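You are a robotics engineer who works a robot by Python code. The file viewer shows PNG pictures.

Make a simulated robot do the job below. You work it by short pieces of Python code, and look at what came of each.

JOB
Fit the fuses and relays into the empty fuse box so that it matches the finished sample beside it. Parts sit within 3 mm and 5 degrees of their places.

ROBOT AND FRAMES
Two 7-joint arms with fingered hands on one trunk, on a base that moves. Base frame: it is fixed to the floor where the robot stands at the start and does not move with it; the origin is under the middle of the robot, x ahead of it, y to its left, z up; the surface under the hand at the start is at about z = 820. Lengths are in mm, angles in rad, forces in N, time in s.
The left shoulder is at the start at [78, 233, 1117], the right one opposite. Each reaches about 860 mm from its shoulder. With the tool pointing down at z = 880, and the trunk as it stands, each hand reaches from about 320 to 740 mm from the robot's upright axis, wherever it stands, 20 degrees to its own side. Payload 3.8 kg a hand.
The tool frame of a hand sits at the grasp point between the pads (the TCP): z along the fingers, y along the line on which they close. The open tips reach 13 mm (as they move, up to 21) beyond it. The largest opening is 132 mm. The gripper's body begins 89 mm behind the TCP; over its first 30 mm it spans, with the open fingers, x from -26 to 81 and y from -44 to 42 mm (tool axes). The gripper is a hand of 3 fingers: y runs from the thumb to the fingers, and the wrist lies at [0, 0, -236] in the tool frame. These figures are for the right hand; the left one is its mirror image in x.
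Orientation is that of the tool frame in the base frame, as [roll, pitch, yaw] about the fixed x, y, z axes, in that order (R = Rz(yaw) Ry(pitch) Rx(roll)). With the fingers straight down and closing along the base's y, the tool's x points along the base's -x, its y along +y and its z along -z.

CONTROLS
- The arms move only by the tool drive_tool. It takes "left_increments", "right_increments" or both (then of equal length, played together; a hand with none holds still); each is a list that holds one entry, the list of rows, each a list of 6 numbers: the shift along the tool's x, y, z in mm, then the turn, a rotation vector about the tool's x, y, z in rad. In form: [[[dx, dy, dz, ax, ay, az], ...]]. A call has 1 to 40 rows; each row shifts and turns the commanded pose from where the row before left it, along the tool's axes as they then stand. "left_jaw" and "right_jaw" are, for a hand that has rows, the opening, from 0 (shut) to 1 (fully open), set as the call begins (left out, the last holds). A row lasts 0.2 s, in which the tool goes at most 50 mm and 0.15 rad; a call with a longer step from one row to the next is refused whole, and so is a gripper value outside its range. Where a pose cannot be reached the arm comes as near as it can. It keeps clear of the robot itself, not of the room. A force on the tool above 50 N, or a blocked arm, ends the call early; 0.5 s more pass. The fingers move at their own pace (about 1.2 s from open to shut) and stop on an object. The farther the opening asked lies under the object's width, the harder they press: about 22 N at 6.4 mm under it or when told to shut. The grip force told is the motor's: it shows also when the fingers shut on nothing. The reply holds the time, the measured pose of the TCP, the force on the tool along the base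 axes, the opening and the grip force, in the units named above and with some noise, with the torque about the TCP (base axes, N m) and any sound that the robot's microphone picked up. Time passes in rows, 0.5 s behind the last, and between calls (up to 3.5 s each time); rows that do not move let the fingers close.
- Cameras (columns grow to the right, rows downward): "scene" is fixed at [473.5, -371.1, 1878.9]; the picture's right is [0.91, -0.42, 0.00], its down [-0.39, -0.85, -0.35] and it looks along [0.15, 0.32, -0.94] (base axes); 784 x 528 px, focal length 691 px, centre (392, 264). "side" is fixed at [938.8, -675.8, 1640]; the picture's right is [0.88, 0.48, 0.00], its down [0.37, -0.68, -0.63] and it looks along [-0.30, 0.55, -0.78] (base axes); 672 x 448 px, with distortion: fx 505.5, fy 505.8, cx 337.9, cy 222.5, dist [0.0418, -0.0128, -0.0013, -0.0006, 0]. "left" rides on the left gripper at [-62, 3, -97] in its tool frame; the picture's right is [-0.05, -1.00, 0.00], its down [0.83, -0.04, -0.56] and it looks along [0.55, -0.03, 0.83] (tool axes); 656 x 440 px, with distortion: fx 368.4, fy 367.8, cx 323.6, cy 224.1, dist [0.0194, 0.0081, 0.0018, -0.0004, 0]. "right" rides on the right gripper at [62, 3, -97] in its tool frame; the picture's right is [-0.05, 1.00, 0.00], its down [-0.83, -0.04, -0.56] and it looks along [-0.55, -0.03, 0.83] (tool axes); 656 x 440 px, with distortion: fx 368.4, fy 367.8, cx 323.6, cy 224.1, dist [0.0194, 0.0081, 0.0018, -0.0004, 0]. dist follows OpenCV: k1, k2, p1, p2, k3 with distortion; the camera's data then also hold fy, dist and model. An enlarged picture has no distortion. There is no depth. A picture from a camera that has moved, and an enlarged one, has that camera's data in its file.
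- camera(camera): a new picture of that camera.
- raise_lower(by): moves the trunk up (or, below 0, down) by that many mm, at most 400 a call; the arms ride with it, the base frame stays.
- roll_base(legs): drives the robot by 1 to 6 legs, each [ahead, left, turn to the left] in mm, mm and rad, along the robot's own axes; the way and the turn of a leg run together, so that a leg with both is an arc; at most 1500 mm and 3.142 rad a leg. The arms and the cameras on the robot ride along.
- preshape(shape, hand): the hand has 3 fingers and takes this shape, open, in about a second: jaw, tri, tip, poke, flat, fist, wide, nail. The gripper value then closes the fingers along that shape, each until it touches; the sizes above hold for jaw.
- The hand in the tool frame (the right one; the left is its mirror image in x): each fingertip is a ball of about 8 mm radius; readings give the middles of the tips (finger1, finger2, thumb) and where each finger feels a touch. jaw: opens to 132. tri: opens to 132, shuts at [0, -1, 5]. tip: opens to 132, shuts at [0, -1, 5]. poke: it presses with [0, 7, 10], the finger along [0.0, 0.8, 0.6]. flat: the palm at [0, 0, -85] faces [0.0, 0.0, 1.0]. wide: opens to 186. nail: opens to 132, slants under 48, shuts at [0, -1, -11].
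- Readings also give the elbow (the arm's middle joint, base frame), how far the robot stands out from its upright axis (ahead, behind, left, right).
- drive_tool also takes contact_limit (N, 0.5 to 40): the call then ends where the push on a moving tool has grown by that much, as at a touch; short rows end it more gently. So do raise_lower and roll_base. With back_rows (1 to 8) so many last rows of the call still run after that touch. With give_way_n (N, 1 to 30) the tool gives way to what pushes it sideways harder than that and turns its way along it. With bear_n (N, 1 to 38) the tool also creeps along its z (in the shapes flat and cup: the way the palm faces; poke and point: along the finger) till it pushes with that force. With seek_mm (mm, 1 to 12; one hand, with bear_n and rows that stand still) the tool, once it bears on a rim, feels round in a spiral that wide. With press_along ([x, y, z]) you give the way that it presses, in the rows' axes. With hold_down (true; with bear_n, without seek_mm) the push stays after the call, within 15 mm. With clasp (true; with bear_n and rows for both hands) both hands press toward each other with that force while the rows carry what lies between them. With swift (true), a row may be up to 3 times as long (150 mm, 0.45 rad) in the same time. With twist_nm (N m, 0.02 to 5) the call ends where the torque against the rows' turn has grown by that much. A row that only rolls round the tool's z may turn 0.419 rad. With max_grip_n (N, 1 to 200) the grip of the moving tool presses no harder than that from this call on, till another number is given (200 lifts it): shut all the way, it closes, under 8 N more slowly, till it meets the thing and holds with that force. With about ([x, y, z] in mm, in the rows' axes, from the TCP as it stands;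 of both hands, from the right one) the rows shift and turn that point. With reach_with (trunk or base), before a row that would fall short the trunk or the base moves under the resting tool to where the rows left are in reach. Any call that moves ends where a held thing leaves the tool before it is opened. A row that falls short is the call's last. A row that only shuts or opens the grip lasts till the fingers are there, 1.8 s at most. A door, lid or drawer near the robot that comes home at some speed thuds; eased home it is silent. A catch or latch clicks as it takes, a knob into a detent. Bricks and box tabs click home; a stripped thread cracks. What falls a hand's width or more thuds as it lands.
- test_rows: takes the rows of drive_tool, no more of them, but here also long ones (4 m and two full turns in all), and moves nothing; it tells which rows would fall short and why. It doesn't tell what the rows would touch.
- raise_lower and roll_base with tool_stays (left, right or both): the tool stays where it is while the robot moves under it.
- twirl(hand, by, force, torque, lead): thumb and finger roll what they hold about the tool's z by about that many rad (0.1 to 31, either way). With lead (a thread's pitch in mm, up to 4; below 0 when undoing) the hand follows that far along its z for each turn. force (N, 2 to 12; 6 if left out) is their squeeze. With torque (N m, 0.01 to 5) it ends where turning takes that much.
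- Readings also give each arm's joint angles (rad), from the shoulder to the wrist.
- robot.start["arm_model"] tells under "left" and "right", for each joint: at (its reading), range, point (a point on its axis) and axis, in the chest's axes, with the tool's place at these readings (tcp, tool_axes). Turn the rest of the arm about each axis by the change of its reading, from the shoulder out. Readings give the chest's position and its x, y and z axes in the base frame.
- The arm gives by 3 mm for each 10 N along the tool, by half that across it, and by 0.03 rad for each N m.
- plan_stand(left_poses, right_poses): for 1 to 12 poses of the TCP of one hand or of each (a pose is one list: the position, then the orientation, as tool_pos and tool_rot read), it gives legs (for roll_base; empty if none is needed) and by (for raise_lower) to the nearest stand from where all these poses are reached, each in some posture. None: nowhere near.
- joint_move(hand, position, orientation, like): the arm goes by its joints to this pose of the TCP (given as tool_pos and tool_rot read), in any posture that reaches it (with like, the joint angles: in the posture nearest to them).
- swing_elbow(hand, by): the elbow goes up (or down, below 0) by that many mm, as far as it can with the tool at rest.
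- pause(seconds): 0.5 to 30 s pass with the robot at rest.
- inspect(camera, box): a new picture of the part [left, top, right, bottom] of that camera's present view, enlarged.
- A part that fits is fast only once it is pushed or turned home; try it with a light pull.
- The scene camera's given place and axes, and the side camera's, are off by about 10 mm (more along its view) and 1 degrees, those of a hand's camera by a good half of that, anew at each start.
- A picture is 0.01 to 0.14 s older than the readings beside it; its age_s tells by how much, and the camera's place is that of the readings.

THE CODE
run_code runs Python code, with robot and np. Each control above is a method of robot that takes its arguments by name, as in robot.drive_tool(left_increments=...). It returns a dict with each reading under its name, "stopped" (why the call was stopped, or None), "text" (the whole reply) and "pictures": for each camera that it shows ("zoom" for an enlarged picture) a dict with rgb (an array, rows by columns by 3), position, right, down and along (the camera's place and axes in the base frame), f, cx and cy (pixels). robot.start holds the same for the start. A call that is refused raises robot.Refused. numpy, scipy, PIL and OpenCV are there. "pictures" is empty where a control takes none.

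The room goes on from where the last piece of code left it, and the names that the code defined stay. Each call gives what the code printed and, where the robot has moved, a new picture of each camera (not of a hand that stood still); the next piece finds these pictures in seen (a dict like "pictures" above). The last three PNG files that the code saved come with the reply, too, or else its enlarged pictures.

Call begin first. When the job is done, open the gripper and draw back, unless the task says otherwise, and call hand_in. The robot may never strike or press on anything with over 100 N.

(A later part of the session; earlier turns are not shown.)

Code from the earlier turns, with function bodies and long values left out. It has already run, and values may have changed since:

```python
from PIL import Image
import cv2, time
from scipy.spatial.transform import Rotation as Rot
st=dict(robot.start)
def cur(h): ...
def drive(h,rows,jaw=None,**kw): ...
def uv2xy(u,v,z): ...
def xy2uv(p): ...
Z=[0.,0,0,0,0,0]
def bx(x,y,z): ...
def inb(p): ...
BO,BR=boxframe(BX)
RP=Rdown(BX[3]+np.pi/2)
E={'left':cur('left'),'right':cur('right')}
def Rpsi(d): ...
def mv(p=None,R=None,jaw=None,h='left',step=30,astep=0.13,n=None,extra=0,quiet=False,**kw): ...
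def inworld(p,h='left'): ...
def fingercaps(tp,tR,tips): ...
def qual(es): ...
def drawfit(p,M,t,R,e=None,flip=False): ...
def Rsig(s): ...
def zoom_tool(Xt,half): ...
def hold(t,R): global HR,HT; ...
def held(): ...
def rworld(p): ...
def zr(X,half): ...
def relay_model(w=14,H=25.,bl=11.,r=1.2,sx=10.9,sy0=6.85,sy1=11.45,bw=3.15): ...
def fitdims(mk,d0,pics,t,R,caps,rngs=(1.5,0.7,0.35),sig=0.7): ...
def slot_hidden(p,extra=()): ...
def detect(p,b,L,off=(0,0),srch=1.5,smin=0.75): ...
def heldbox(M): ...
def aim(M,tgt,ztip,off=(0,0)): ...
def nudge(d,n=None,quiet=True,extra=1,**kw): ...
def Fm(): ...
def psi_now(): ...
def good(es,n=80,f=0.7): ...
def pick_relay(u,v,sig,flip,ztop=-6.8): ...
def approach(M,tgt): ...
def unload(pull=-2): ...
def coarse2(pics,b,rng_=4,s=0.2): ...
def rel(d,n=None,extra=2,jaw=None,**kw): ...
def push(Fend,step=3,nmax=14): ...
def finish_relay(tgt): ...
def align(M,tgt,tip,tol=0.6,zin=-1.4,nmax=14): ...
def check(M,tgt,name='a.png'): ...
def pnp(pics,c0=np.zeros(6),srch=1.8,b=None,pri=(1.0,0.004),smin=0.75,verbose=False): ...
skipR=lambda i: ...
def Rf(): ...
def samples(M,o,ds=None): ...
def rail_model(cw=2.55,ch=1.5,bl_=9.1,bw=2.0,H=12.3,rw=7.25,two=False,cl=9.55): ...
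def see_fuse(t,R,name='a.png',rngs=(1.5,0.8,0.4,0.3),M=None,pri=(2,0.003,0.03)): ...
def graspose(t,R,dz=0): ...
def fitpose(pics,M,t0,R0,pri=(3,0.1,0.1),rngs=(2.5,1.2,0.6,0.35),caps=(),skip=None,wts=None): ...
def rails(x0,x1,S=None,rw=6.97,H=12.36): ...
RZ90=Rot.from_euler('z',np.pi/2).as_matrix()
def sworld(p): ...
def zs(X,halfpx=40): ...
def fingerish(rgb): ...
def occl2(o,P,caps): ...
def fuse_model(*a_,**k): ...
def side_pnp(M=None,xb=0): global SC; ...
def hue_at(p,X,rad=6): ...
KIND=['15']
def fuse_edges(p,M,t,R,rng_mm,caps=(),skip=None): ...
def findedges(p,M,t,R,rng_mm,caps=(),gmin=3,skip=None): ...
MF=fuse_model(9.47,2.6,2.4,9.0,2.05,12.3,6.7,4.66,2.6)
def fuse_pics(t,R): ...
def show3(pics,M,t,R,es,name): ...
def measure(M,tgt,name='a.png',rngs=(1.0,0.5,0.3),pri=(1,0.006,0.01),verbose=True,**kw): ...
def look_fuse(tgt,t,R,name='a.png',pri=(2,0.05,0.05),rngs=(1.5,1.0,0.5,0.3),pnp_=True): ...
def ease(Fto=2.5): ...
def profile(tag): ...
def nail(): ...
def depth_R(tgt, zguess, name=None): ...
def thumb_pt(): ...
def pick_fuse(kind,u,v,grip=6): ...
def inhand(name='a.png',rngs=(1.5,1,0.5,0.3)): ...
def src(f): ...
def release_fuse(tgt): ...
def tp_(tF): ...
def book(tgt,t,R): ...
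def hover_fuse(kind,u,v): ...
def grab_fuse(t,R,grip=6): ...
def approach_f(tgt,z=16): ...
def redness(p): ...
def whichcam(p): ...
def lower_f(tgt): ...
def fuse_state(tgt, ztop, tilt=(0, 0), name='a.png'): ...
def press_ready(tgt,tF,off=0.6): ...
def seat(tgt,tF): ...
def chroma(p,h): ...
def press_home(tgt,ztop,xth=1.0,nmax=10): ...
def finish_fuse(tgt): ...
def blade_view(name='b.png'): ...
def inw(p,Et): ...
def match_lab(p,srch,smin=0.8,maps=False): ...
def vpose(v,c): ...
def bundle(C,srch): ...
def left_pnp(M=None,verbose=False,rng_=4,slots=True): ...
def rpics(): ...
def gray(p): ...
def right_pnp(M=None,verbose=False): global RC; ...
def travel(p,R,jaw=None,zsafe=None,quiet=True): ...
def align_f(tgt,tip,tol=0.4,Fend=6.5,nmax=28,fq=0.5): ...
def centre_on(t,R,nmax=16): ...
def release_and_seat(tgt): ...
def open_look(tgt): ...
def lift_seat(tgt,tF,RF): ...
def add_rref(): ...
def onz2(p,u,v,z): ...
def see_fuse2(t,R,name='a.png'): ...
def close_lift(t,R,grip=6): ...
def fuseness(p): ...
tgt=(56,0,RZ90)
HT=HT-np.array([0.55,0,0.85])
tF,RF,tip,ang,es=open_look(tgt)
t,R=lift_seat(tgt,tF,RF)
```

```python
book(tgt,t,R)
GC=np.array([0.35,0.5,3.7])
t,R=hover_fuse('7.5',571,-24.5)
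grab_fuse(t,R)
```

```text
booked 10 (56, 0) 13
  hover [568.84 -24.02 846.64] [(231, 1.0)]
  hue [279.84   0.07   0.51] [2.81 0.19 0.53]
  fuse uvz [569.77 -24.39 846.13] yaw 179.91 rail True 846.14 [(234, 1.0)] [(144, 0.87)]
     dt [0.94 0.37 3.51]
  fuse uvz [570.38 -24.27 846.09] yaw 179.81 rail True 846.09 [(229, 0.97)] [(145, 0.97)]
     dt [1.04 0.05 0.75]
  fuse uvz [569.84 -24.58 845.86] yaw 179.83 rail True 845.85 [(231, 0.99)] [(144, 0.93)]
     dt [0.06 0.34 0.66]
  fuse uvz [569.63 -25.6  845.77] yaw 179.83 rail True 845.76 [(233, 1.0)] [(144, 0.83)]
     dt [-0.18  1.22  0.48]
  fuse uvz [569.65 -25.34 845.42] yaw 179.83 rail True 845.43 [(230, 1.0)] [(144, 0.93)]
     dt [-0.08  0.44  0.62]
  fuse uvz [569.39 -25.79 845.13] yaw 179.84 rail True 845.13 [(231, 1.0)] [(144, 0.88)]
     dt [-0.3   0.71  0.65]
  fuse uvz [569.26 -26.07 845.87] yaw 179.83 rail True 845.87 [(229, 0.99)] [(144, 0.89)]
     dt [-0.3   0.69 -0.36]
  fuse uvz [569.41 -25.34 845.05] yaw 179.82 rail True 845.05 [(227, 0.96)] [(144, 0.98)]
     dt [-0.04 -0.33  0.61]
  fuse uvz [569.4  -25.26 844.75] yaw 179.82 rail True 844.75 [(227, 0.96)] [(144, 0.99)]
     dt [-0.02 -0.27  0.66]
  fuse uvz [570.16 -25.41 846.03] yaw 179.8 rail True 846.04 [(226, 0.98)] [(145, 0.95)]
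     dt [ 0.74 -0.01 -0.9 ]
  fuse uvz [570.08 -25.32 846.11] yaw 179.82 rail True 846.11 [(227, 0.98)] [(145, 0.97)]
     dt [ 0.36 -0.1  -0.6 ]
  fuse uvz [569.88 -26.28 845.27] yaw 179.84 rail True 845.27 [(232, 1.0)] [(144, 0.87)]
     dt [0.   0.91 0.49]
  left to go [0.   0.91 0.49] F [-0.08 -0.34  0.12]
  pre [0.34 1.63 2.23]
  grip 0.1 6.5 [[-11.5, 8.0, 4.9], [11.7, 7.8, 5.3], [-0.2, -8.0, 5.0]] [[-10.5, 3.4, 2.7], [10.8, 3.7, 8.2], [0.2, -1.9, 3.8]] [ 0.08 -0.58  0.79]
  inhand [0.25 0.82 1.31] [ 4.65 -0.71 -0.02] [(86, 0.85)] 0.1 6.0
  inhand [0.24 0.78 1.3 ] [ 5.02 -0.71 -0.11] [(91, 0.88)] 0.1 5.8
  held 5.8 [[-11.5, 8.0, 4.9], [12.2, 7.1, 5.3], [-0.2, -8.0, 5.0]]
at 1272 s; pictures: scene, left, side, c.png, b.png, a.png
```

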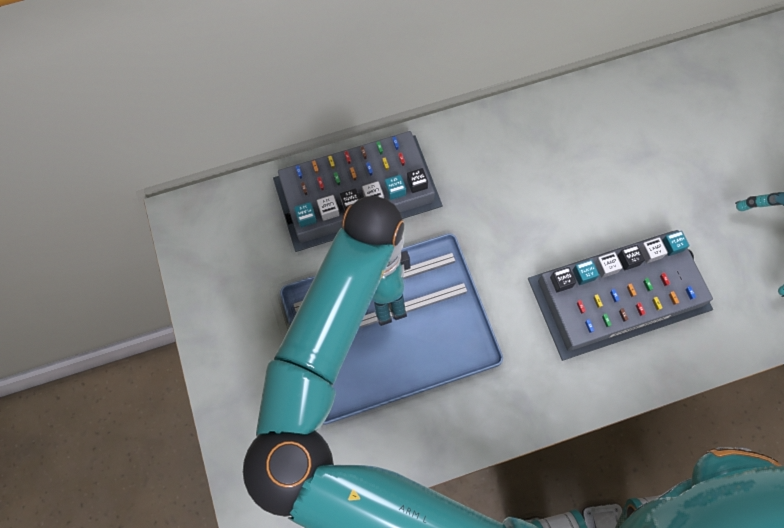

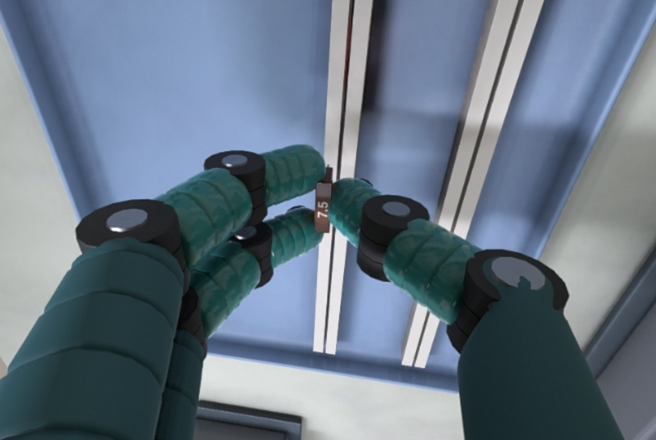

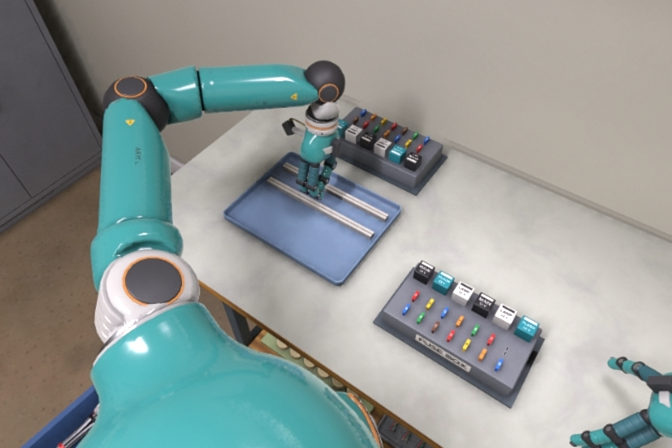

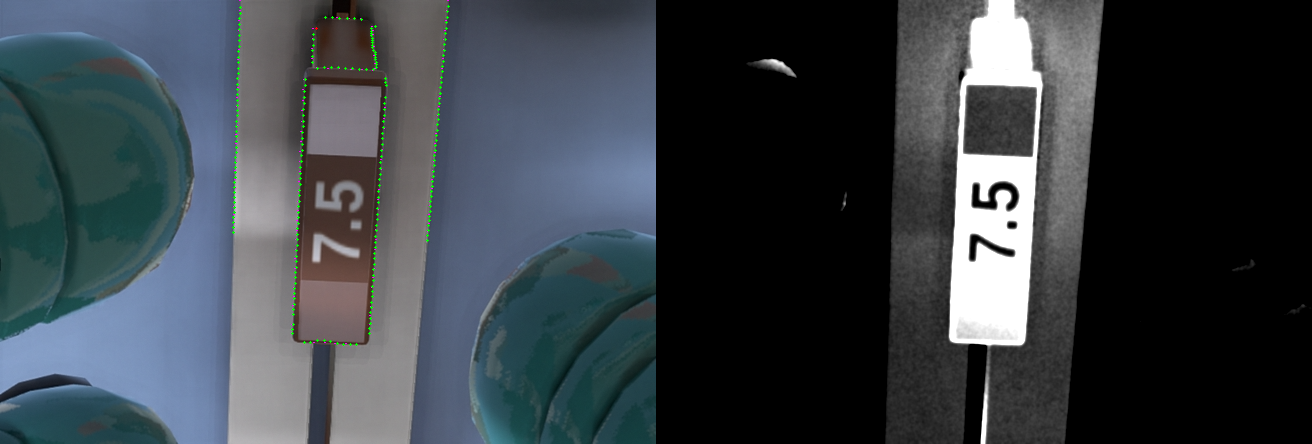

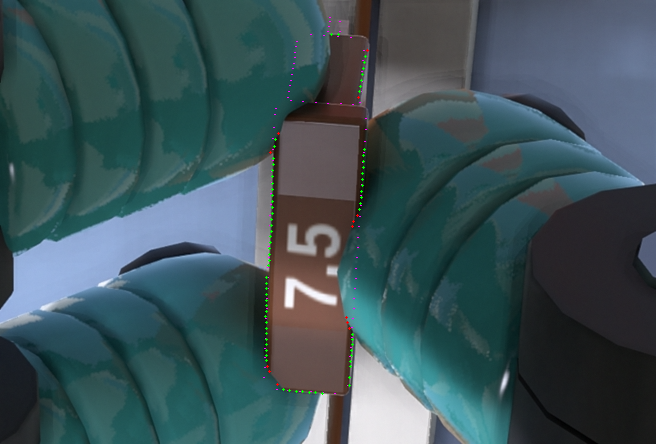

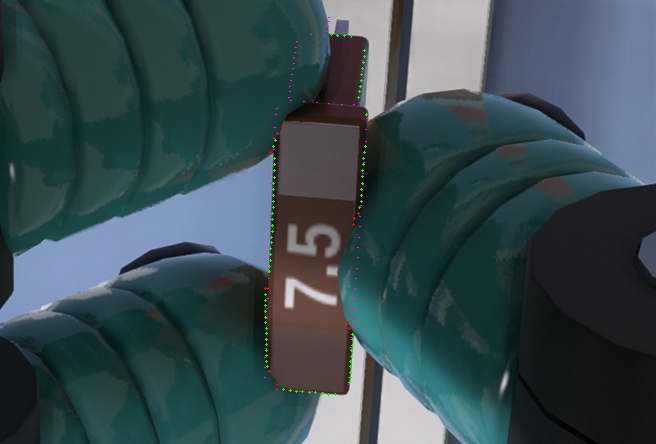

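```python
tgt=(84,0,RZ90)
HT=HT-np.array([0.65,0,1.0]);HR=E['left'][1].T@Rf()@Rot.from_rotvec(np.radians([2.5,-0.7,-0.1])).as_matrix()
tip,ang,es=approach_f(tgt);good(es,60,0.7)
tip,ang,es=lower_f(tgt);blade_view()
```

```text
('12+0', 0.006)
  tip [-0.31  0.39 17.37] ang [ 0.68  1.97 -0.2 ] inhand [-0.56  0.72  0.  ] q [(97, 0.89), (100, 0.32), (66, 0.79)] 12+0 18
0.1 5.7 [[-11.5, 8.0, 4.9], [12.2, 7.1, 5.3], [-0.7, -8.1, 4.5]]
  tip [-0.02  0.29  9.91] ang [0.15 0.01 0.08] inhand [-0.56  0.7   0.02] q [(96, 0.88), (101, 0.69), (64, 0.81)] 13+0 18
  tip [ 0.8  -0.37  3.01] ang [-0.46  0.61  0.17] inhand [-0.6   0.7  -0.17] q [(95, 0.91), (101, 0.62), (60, 0.75)] 12+0 19
at 1281 s; pictures: scene, left, side, a.png, b.png
```

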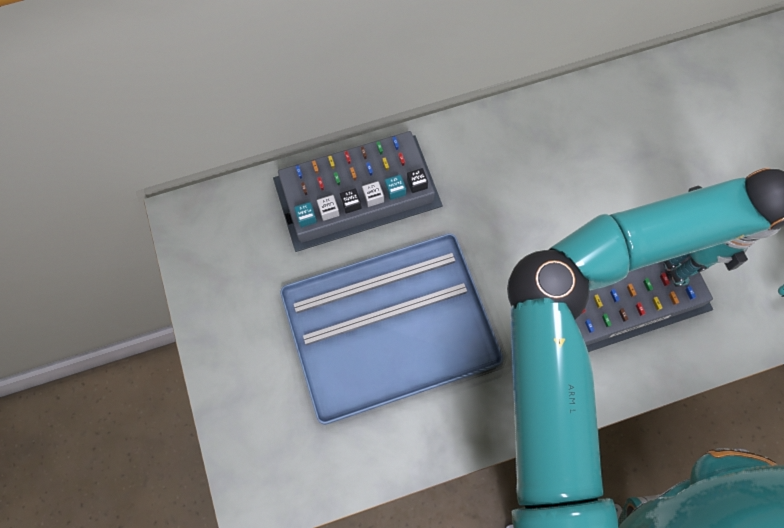

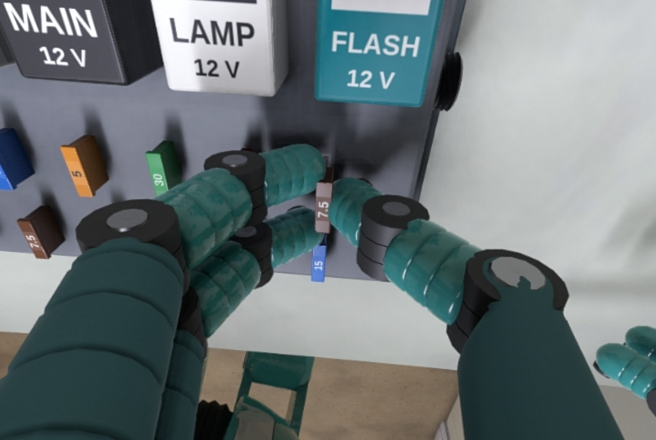

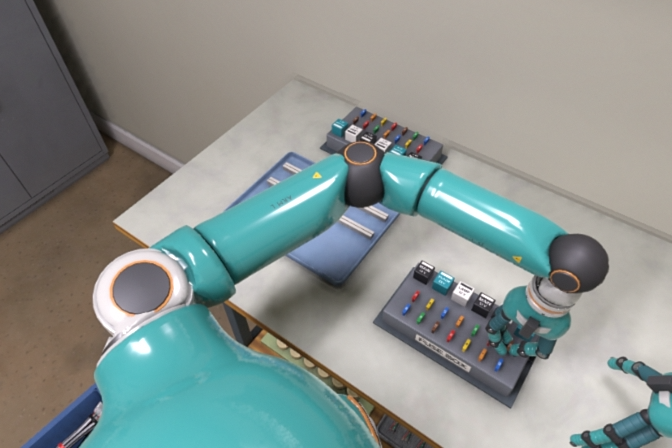

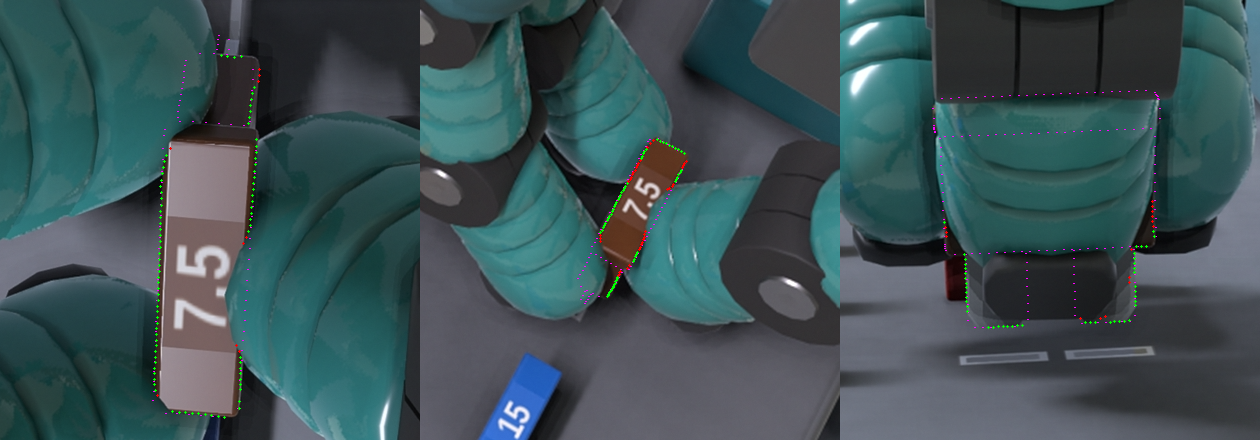

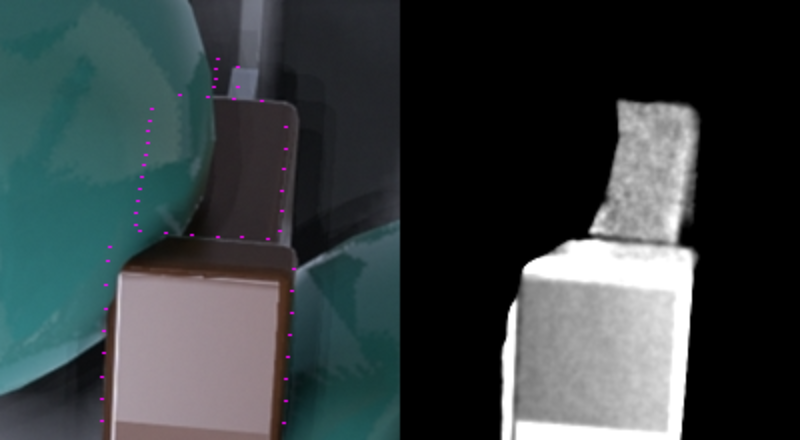

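```python
_fu5=fuseness
def fuseness(p):
    k=KIND[0];key='_r'+k
    if key not in p and k=='7.5' and whichcam(p)=='left': p[key]=np.clip((redness(p)+0.045)/0.055,0,1).astype(np.float32)
    return _fu5(p)
t,R=held();hold(t,Rot.from_rotvec(BR[:,1]*np.radians(-1.8)).as_matrix()@R)
tip,ang,es=measure(MF,tgt,pri=(1.5,0.02,0.02),rngs=(0.5,0.3));blade_view()
```

```text
tip [ 0.94 -0.37  3.03] ang [-0.49  0.09  0.03] inhand [-0.61  0.74 -0.17] q [(97, 0.8), (101, 0.69), (60, 0.75)] 12+0 19
at 1281 s; pictures: a.png, b.png
```

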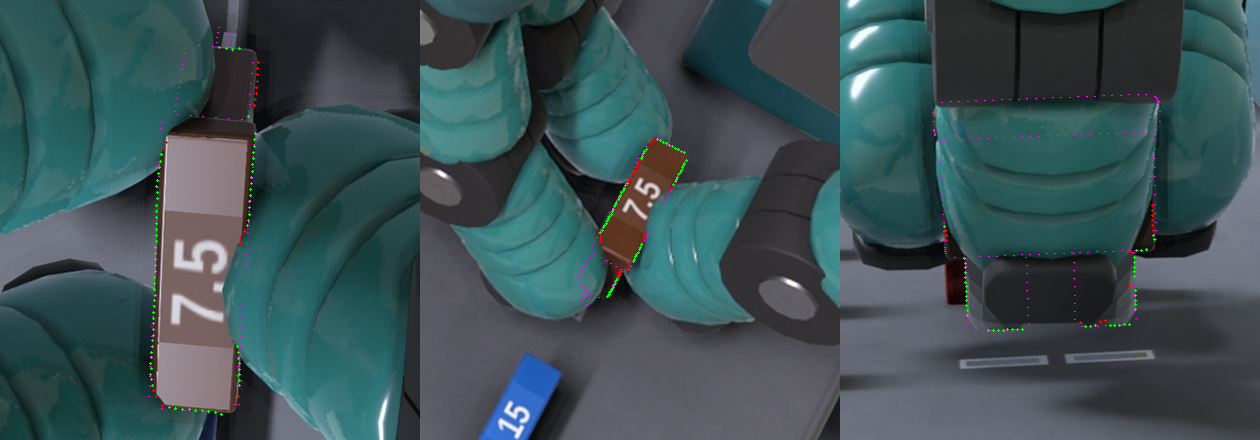

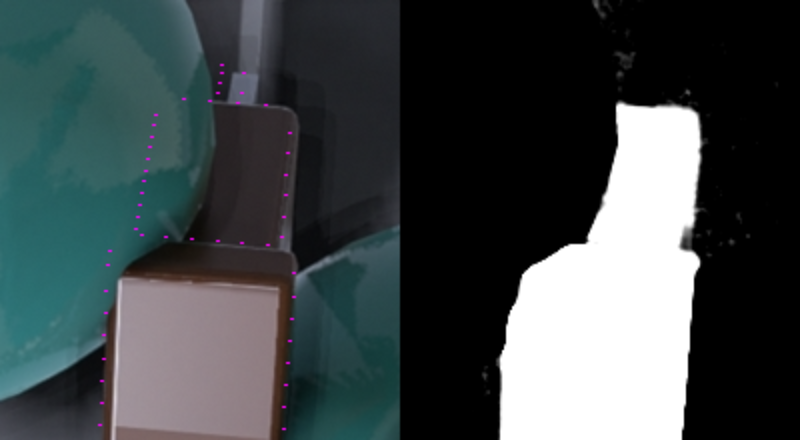

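```python
print(MF['boxes'][:2])
_fe_=fuse_edges
def fuse_edges(p,M,t,R,rng_mm,caps=(),skip=None):
    e=_fe_(p,M,t,R,rng_mm,caps,skip)
    if KIND[0]=='7.5' and whichcam(p)=='side' and M is MF and len(e['P']):
        ok=e['P'][:,2]>-3.5;e={k:([i for i,o_ in zip(v,ok) if o_] if k=='ids' else v[ok]) for k,v in e.items()}
    return e
t,R=held();hold(t,Rot.from_rotvec(BR[:,1]*np.radians(-1.3)).as_matrix()@R)
tip,ang,es=measure(MF,tgt,pri=(1.5,0.03,0.02),rngs=(0.5,0.3));blade_view()
```

```text
[(array([ 0. ,  0. , -1.2]), array([9.47, 2.6 , 1.2 ]), 0.3), (array([ 0.  ,  0.  , -7.35]), array([9.  , 2.05, 4.95]), 0.3)]
  tip [ 1.5  -0.39  3.12] ang [-0.53 -1.65  0.44] inhand [-0.6   0.76 -0.23] q [(97, 0.89), (82, 0.66), (60, 0.73)] 12+0 19
at 1281 s; pictures: a.png, b.png
```

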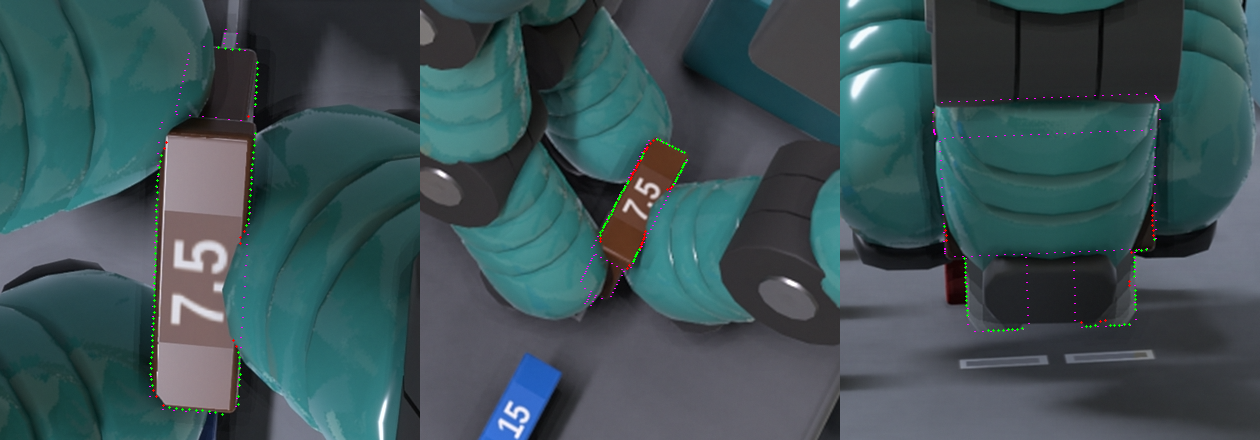

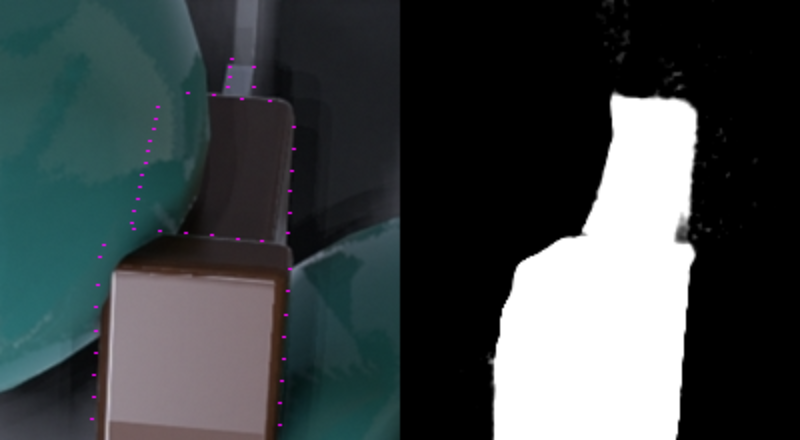

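```python
r=mv(*aim(MF,tgt,2.6,off=(0.4,0)),step=2,extra=2,contact_limit=5,quiet=True)
tip,ang,es=measure(MF,tgt,pri=(1.5,0.02,0.02));blade_view()
tip=align_f(tgt,tip)
print(tip,Fm(),st['left_touch'],st['left_fingertips'],st['left_grasp_force'])
```

```text
tip [0.19 0.03 2.95] ang [-0.05  0.11 -0.1 ] inhand [-0.61  0.76 -0.2 ] q [(98, 0.91), (83, 0.61), (59, 0.86)] 13+0 20
  d [-0.07 -0.01 -2.3 ] F [ 0.12 -0.04  1.11]  tip [0.2  0.09 0.29] ang [0.37 0.21 0.43] inhand [-0.56  0.78 -0.26] q [(98, 0.92), (83, 0.54), (36, 0.78)] 13+0 20
  d [-0.07 -0.03 -1.3 ] F [ 1.13 -0.31  2.32]  tip [-0.14  0.32 -0.81] ang [ 0.53 -0.99  0.38] inhand [-0.51  0.91 -0.44] q [(90, 0.84), (87, 0.63), (34, 0.68)] 12+0 19
  d [ 0.07 -0.16 -1.5 ] F [0.78 0.68 3.69]  tip [-0.09  0.31 -1.47] ang [ 1.8  -2.92 -0.27] inhand [-0.56  1.23 -0.82] q [(82, 0.85), (92, 0.53), (30, 0.73)] 12+0 20
  d [ 0.04 -0.15 -1.5 ] F [0.54 1.28 5.3 ]  tip [-0.09  0.21 -2.08] ang [ 3.18 -3.12 -0.38] inhand [-0.45  1.3  -1.  ] q [(82, 0.88), (96, 0.53), (27, 0.7)] 12+0 19
  d [ 0.08  0.19 -1.8 ] F [0.8  0.68 7.32]  tip [-0.13  0.35 -2.65] ang [ 2.46 -3.36 -0.54] inhand [-0.45  1.53 -1.21] q [(82, 0.83), (95, 0.53), (22, 0.64)] 12+0 18
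[-0.13  0.35 -2.65] [0.8  0.68 7.32] [[-10.0, 3.4, 4.0], [8.5, 3.8, 5.1], [-1.5, -3.1, 5.3]] [[-11.5, 8.0, 4.9], [12.2, 7.1, 5.3], [-0.7, -8.1, 4.5]] 5.8
at 1286 s; pictures: scene, left, side, b.png, a.png
```

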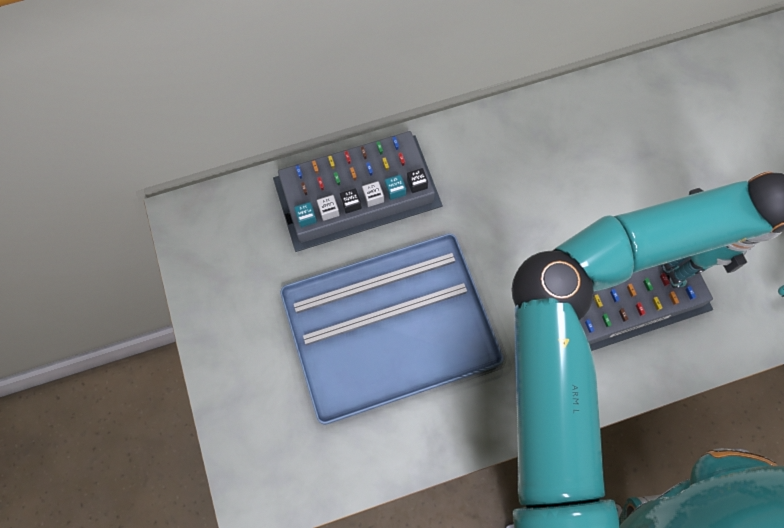

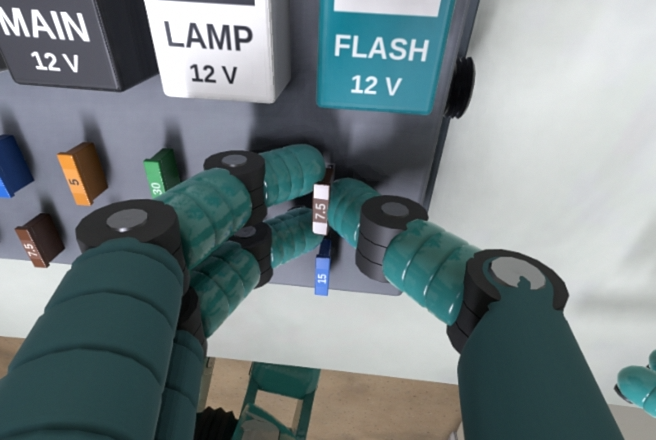

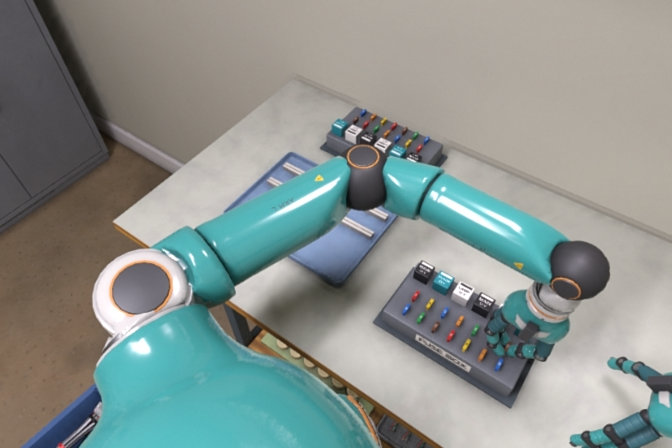

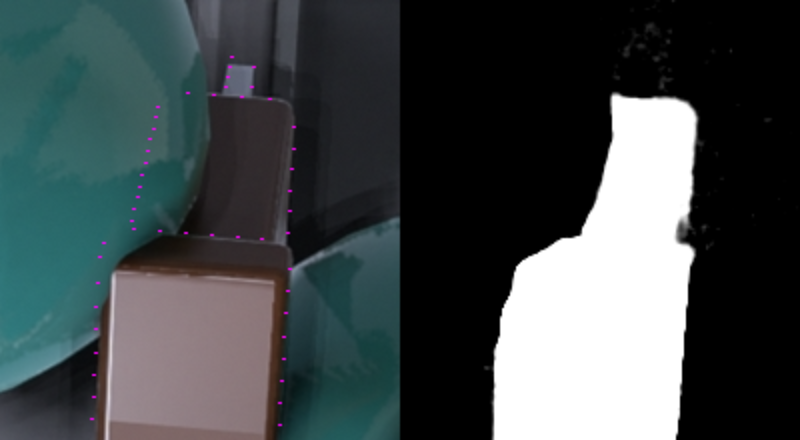

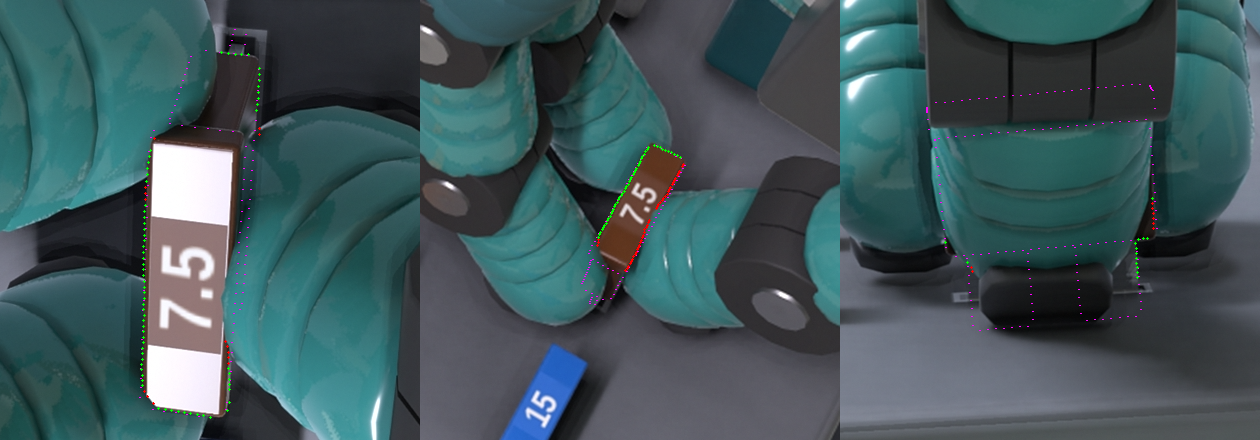

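```python
t,R=release_and_seat(tgt)
```

```text
ease [[0.1, -0.0, 3.2], [-0.3, 0.0, 0.5]]
  open 7.6 [[-11.1, 12.8, 5.0], [12.8, 12.8, 6.6], [-0.1, -13.9, 4.0]] [None, None, [-5.4, -15.8, 14.8]] [-0.14  0.07  1.14]
  up [-0.23  0.02  0.07] None
  look tip [ 0.11  0.23 -2.5 ] top [-0.23 -0.54 16.48] ang [ 2.33 -1.03 -0.2 ] [(136, 1.0), (102, 0.76), (146, 0.49)]
  thumb err [-0.79 -0.87  2.2 ] [-0.5, -3.7, 1.4] [ 0.02 -0.03  0.02]
  thumb err [-1.37  0.07  0.87] [-0.5, -3.7, 1.4] [-0.06  0.25 -0.59]
  thumb err [-0.42 -0.24 -0.23] [-0.5, -3.7, 1.4] [ 0.24 -0.34  0.12]
  touch [ 0.15 -0.27  1.72] [-0.06 -0.23  0.01]
  touch [0.56 0.25 1.2 ] [-0.18 -0.39  0.7 ]
  touch [0.55 0.18 0.96] [-0.12  0.27  1.98]
  d 0.83 -1.8 F [0.19 0.57 4.48] th [ 2.29  0.29 17.27] top 14.85 65 
  d -0.1 -1.0 F [0.47 1.58 6.15] th [ 1.97 -0.53 16.22] top 15.99 69 
  d -0.48 -1.8 F [0.57 1.15 7.97] th [ 1.32 -0.52 15.43] top 15.62 82 
  d -0.13 -1.8 F [0.37 0.75 8.79] th [ 1.99 -0.1  15.76] top 13.89 65 
  d -0.49 -1.8 F [0.18 0.23 9.4 ] th [ 1.49 -0.52 12.52] top 14.56 35 snap
  d -0.52 -1.8 F [-0.28 -0.28 11.67] th [ 0.5  -0.47 12.48] top 14.36 35 
  snapped True
  look tip [ 0.2  -0.7  -7.11] top [-0.17 -0.27 11.88] ang [-1.28 -1.12  0.01] [(117, 0.98), (102, 0.98), (52, 0.63)]
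at 1308 s; pictures: scene, left, side, b.png, a.png
```

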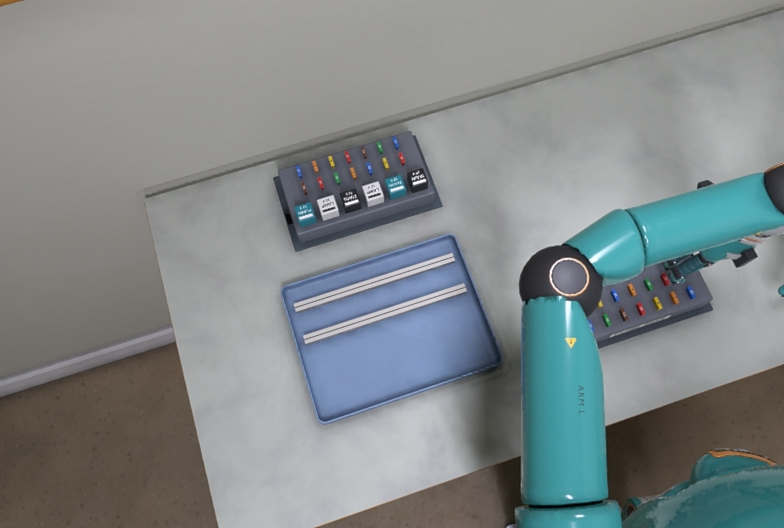

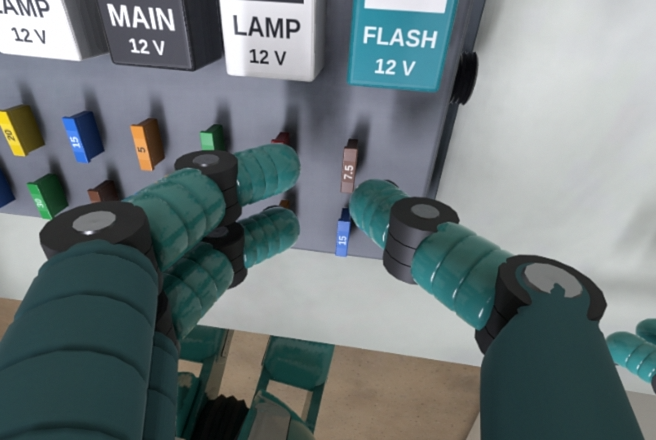

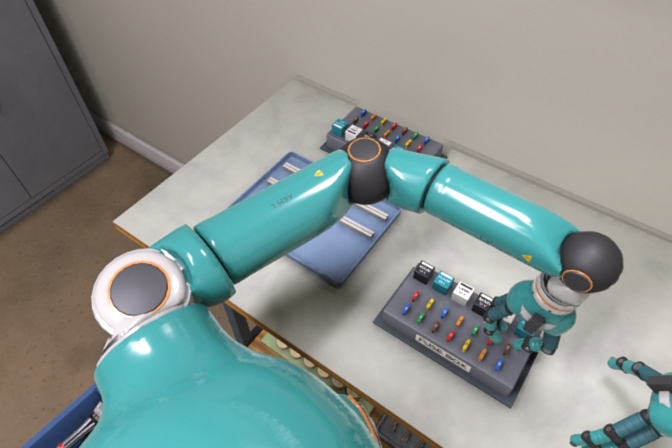

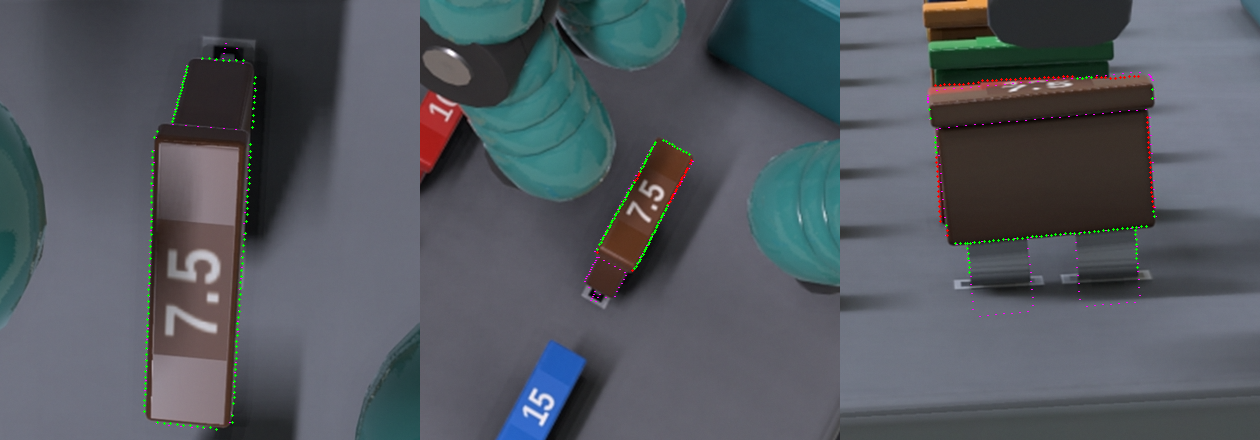

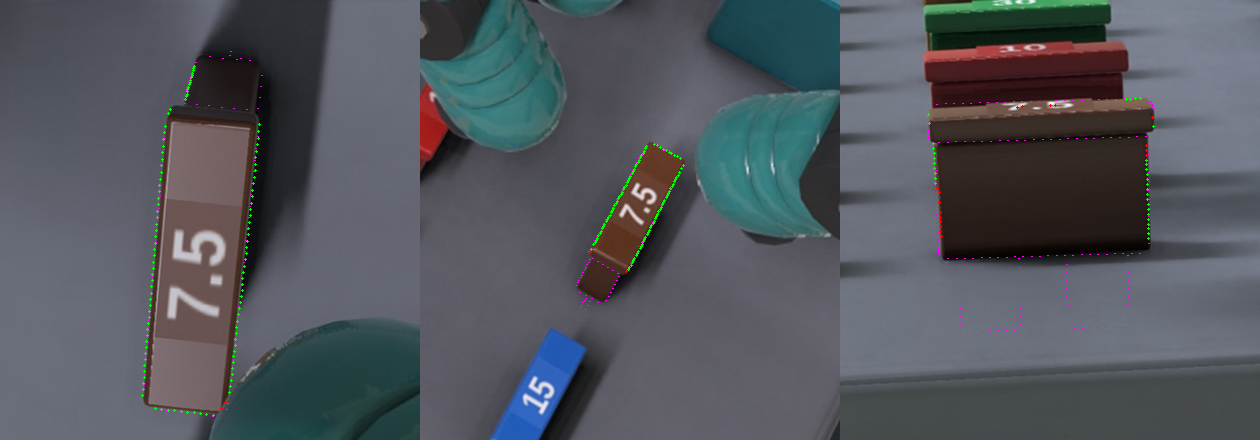

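```python
book(tgt,t,R)
rel([0,0,28],n=4)
mv(bx(56,-4,62),RP,step=15,extra=3,jaw=1.0,quiet=True);drive('left',[Z,Z,Z])
want={(x,0):k for x,k in zip(range(-84,85,28),['10','20','15','5','30','10','7.5'])};want.update({(x,-32):k for x,k in zip(range(-84,85,28),['15','30','7.5','10','20','5','15'])})
RES={};crops={}
for xh,cols in [(56,(28,56,84)),(0,(-28,0)),(-60,(-84,-56))]:
    r=mv(bx(xh,-4,62),RP,step=20,extra=3,quiet=True);assert not r['stopped']
    q=left_pnp(rng_=5,slots=False);tp,tR=E['left']
    for x in cols:
        for y in (0,-32):
            KIND[0]=want[x,y];t0=bx(x,y,12.1);R0=BR@RZ90
            pics=[inworld(zoom_tool(tR.T@(t0-[0,0,5]-tp),22)),zs(t0-[0,0,6],28)]
            t,R,es=fitpose(pics,MF,t0,R0,pri=(1.5,0.04,0.04),rngs=(1.2,.6,.3),caps=fingercaps(tp,tR,st['left_fingertips']))
            RES[x,y]=(inb(t)-[x,y,0],np.degrees(Rot.from_matrix(BR.T@R@RZ90.T).as_rotvec()));print(x,y,KIND[0],*RES[x,y],qual(es))
            crops[x,y]=drawfit(pics[0],MF,t,R,es[0])[20:420,238:418]
Image.fromarray(np.vstack([np.hstack([crops[x,y] for x in range(-84,85,28)]) for y in (0,-32)])).save('a.png')
```

```text
booked 7.5 (84, 0) 14
28 0 30 [-0.02  0.15 12.1 ] [-0.14 -0.83  0.36] [(89, 0.89), (120, 1.0)]
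28 -32 20 [-0.03 -0.14 12.18] [ 2.06 -0.9  -0.57] [(94, 0.9), (119, 0.66)]
56 0 10 [-0.02  0.03 12.23] [-3.12 -0.71  0.02] [(130, 0.99), (131, 0.79)]
56 -32 5 [-0.02  0.08 12.06] [ 0.32 -0.7  -0.02] [(140, 0.98), (120, 0.63)]
84 0 7.5 [-0.17 -0.4  11.9 ] [ 0.23 -1.07  0.21] [(90, 0.98), (102, 0.97)]
84 -32 15 [-0.05 -0.38 12.22] [ 0.32 -0.34  0.09] [(96, 1.0), (121, 0.56)]
-28 0 15 [-0.07  0.25 12.12] [-0.06 -0.87 -0.05] [(88, 0.9), (93, 0.91)]
-28 -32 7.5 [-0.   -0.45 12.05] [ 3.4   0.03 -0.79] [(93, 0.98), (65, 0.83)]
0 0 5 [-0.03  0.05 12.03] [-0.59 -0.66  0.18] [(117, 0.91), (89, 1.0)]
0 -32 10 [-0.05  0.07 12.23] [ 0.53 -0.44  0.05] [(121, 1.0), (87, 0.92)]
-84 0 10 [-0.05  0.04 12.01] [ 0.15 -0.55  0.14] [(83, 0.77), (95, 0.87)]
-84 -32 15 [-0.04  0.11 12.17] [ 1.04 -0.78 -0.23] [(92, 0.95), (94, 1.0)]
-56 0 20 [-0.02  0.21 12.18] [-1.1  -0.24  0.33] [(117, 0.97), (93, 0.9)]
-56 -32 30 [ 0.03 -0.11 12.41] [ 1.95 -0.3   0.19] [(129, 0.97), (97, 0.99)]
at 1315 s; pictures: scene, left, side, a.png
```

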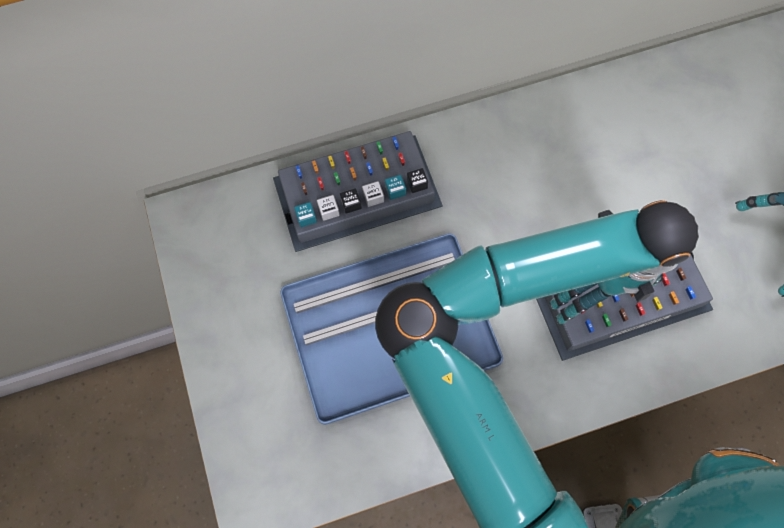

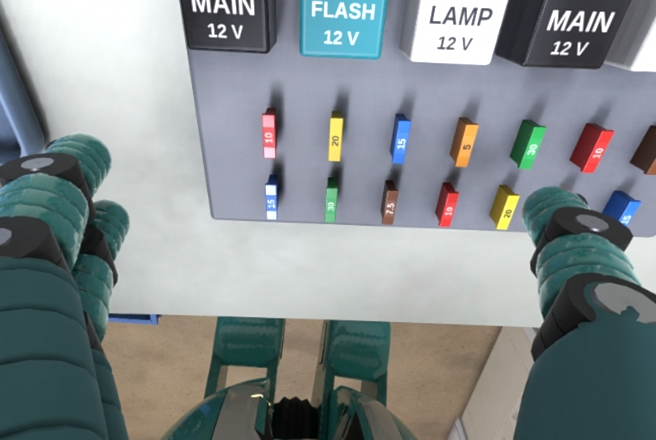

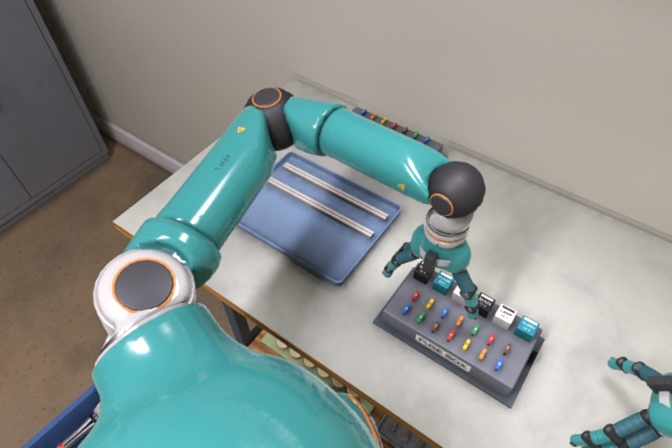

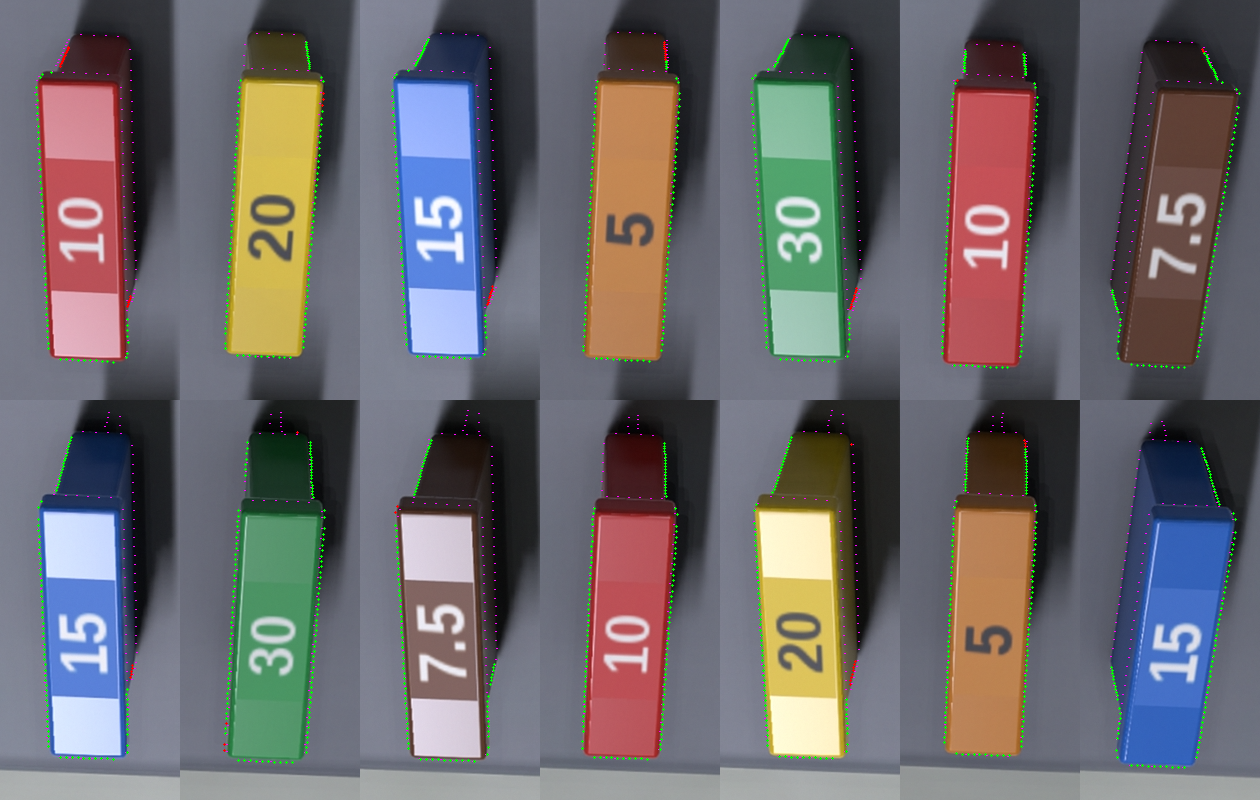

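```python
ps=robot.inspect(camera='scene',box=[255,120,465,260])['pictures']['zoom']
rel([0,0,40],n=3)
travel(uv2xy(600,-90,975),Rpsi(135))
pb=robot.inspect(camera='scene',box=[516,220,726,360])['pictures']['zoom']
pr=robot.inspect(camera='right',box=[235,280,400,390])['pictures']['zoom']
A=np.ascontiguousarray(ps['rgb']).astype(np.uint8)[::-1,::-1];B_=np.ascontiguousarray(pb['rgb']).astype(np.uint8)
Image.fromarray(np.vstack([A,B_])).save('a.png')
Image.fromarray(cv2.resize(np.ascontiguousarray(pr['rgb']).astype(np.uint8)[::-1,::-1].copy(),None,fx=1.8,fy=1.8)).save('b.png')
print(xy2uv(cur('left')[0]),st['left_grip_width'])
```

```text
travel off [3.25 3.34 1.5 ]
[598.63 -90.82 974.3 ] 132.0
at 1319 s; pictures: scene, left, side, a.png, b.png
```

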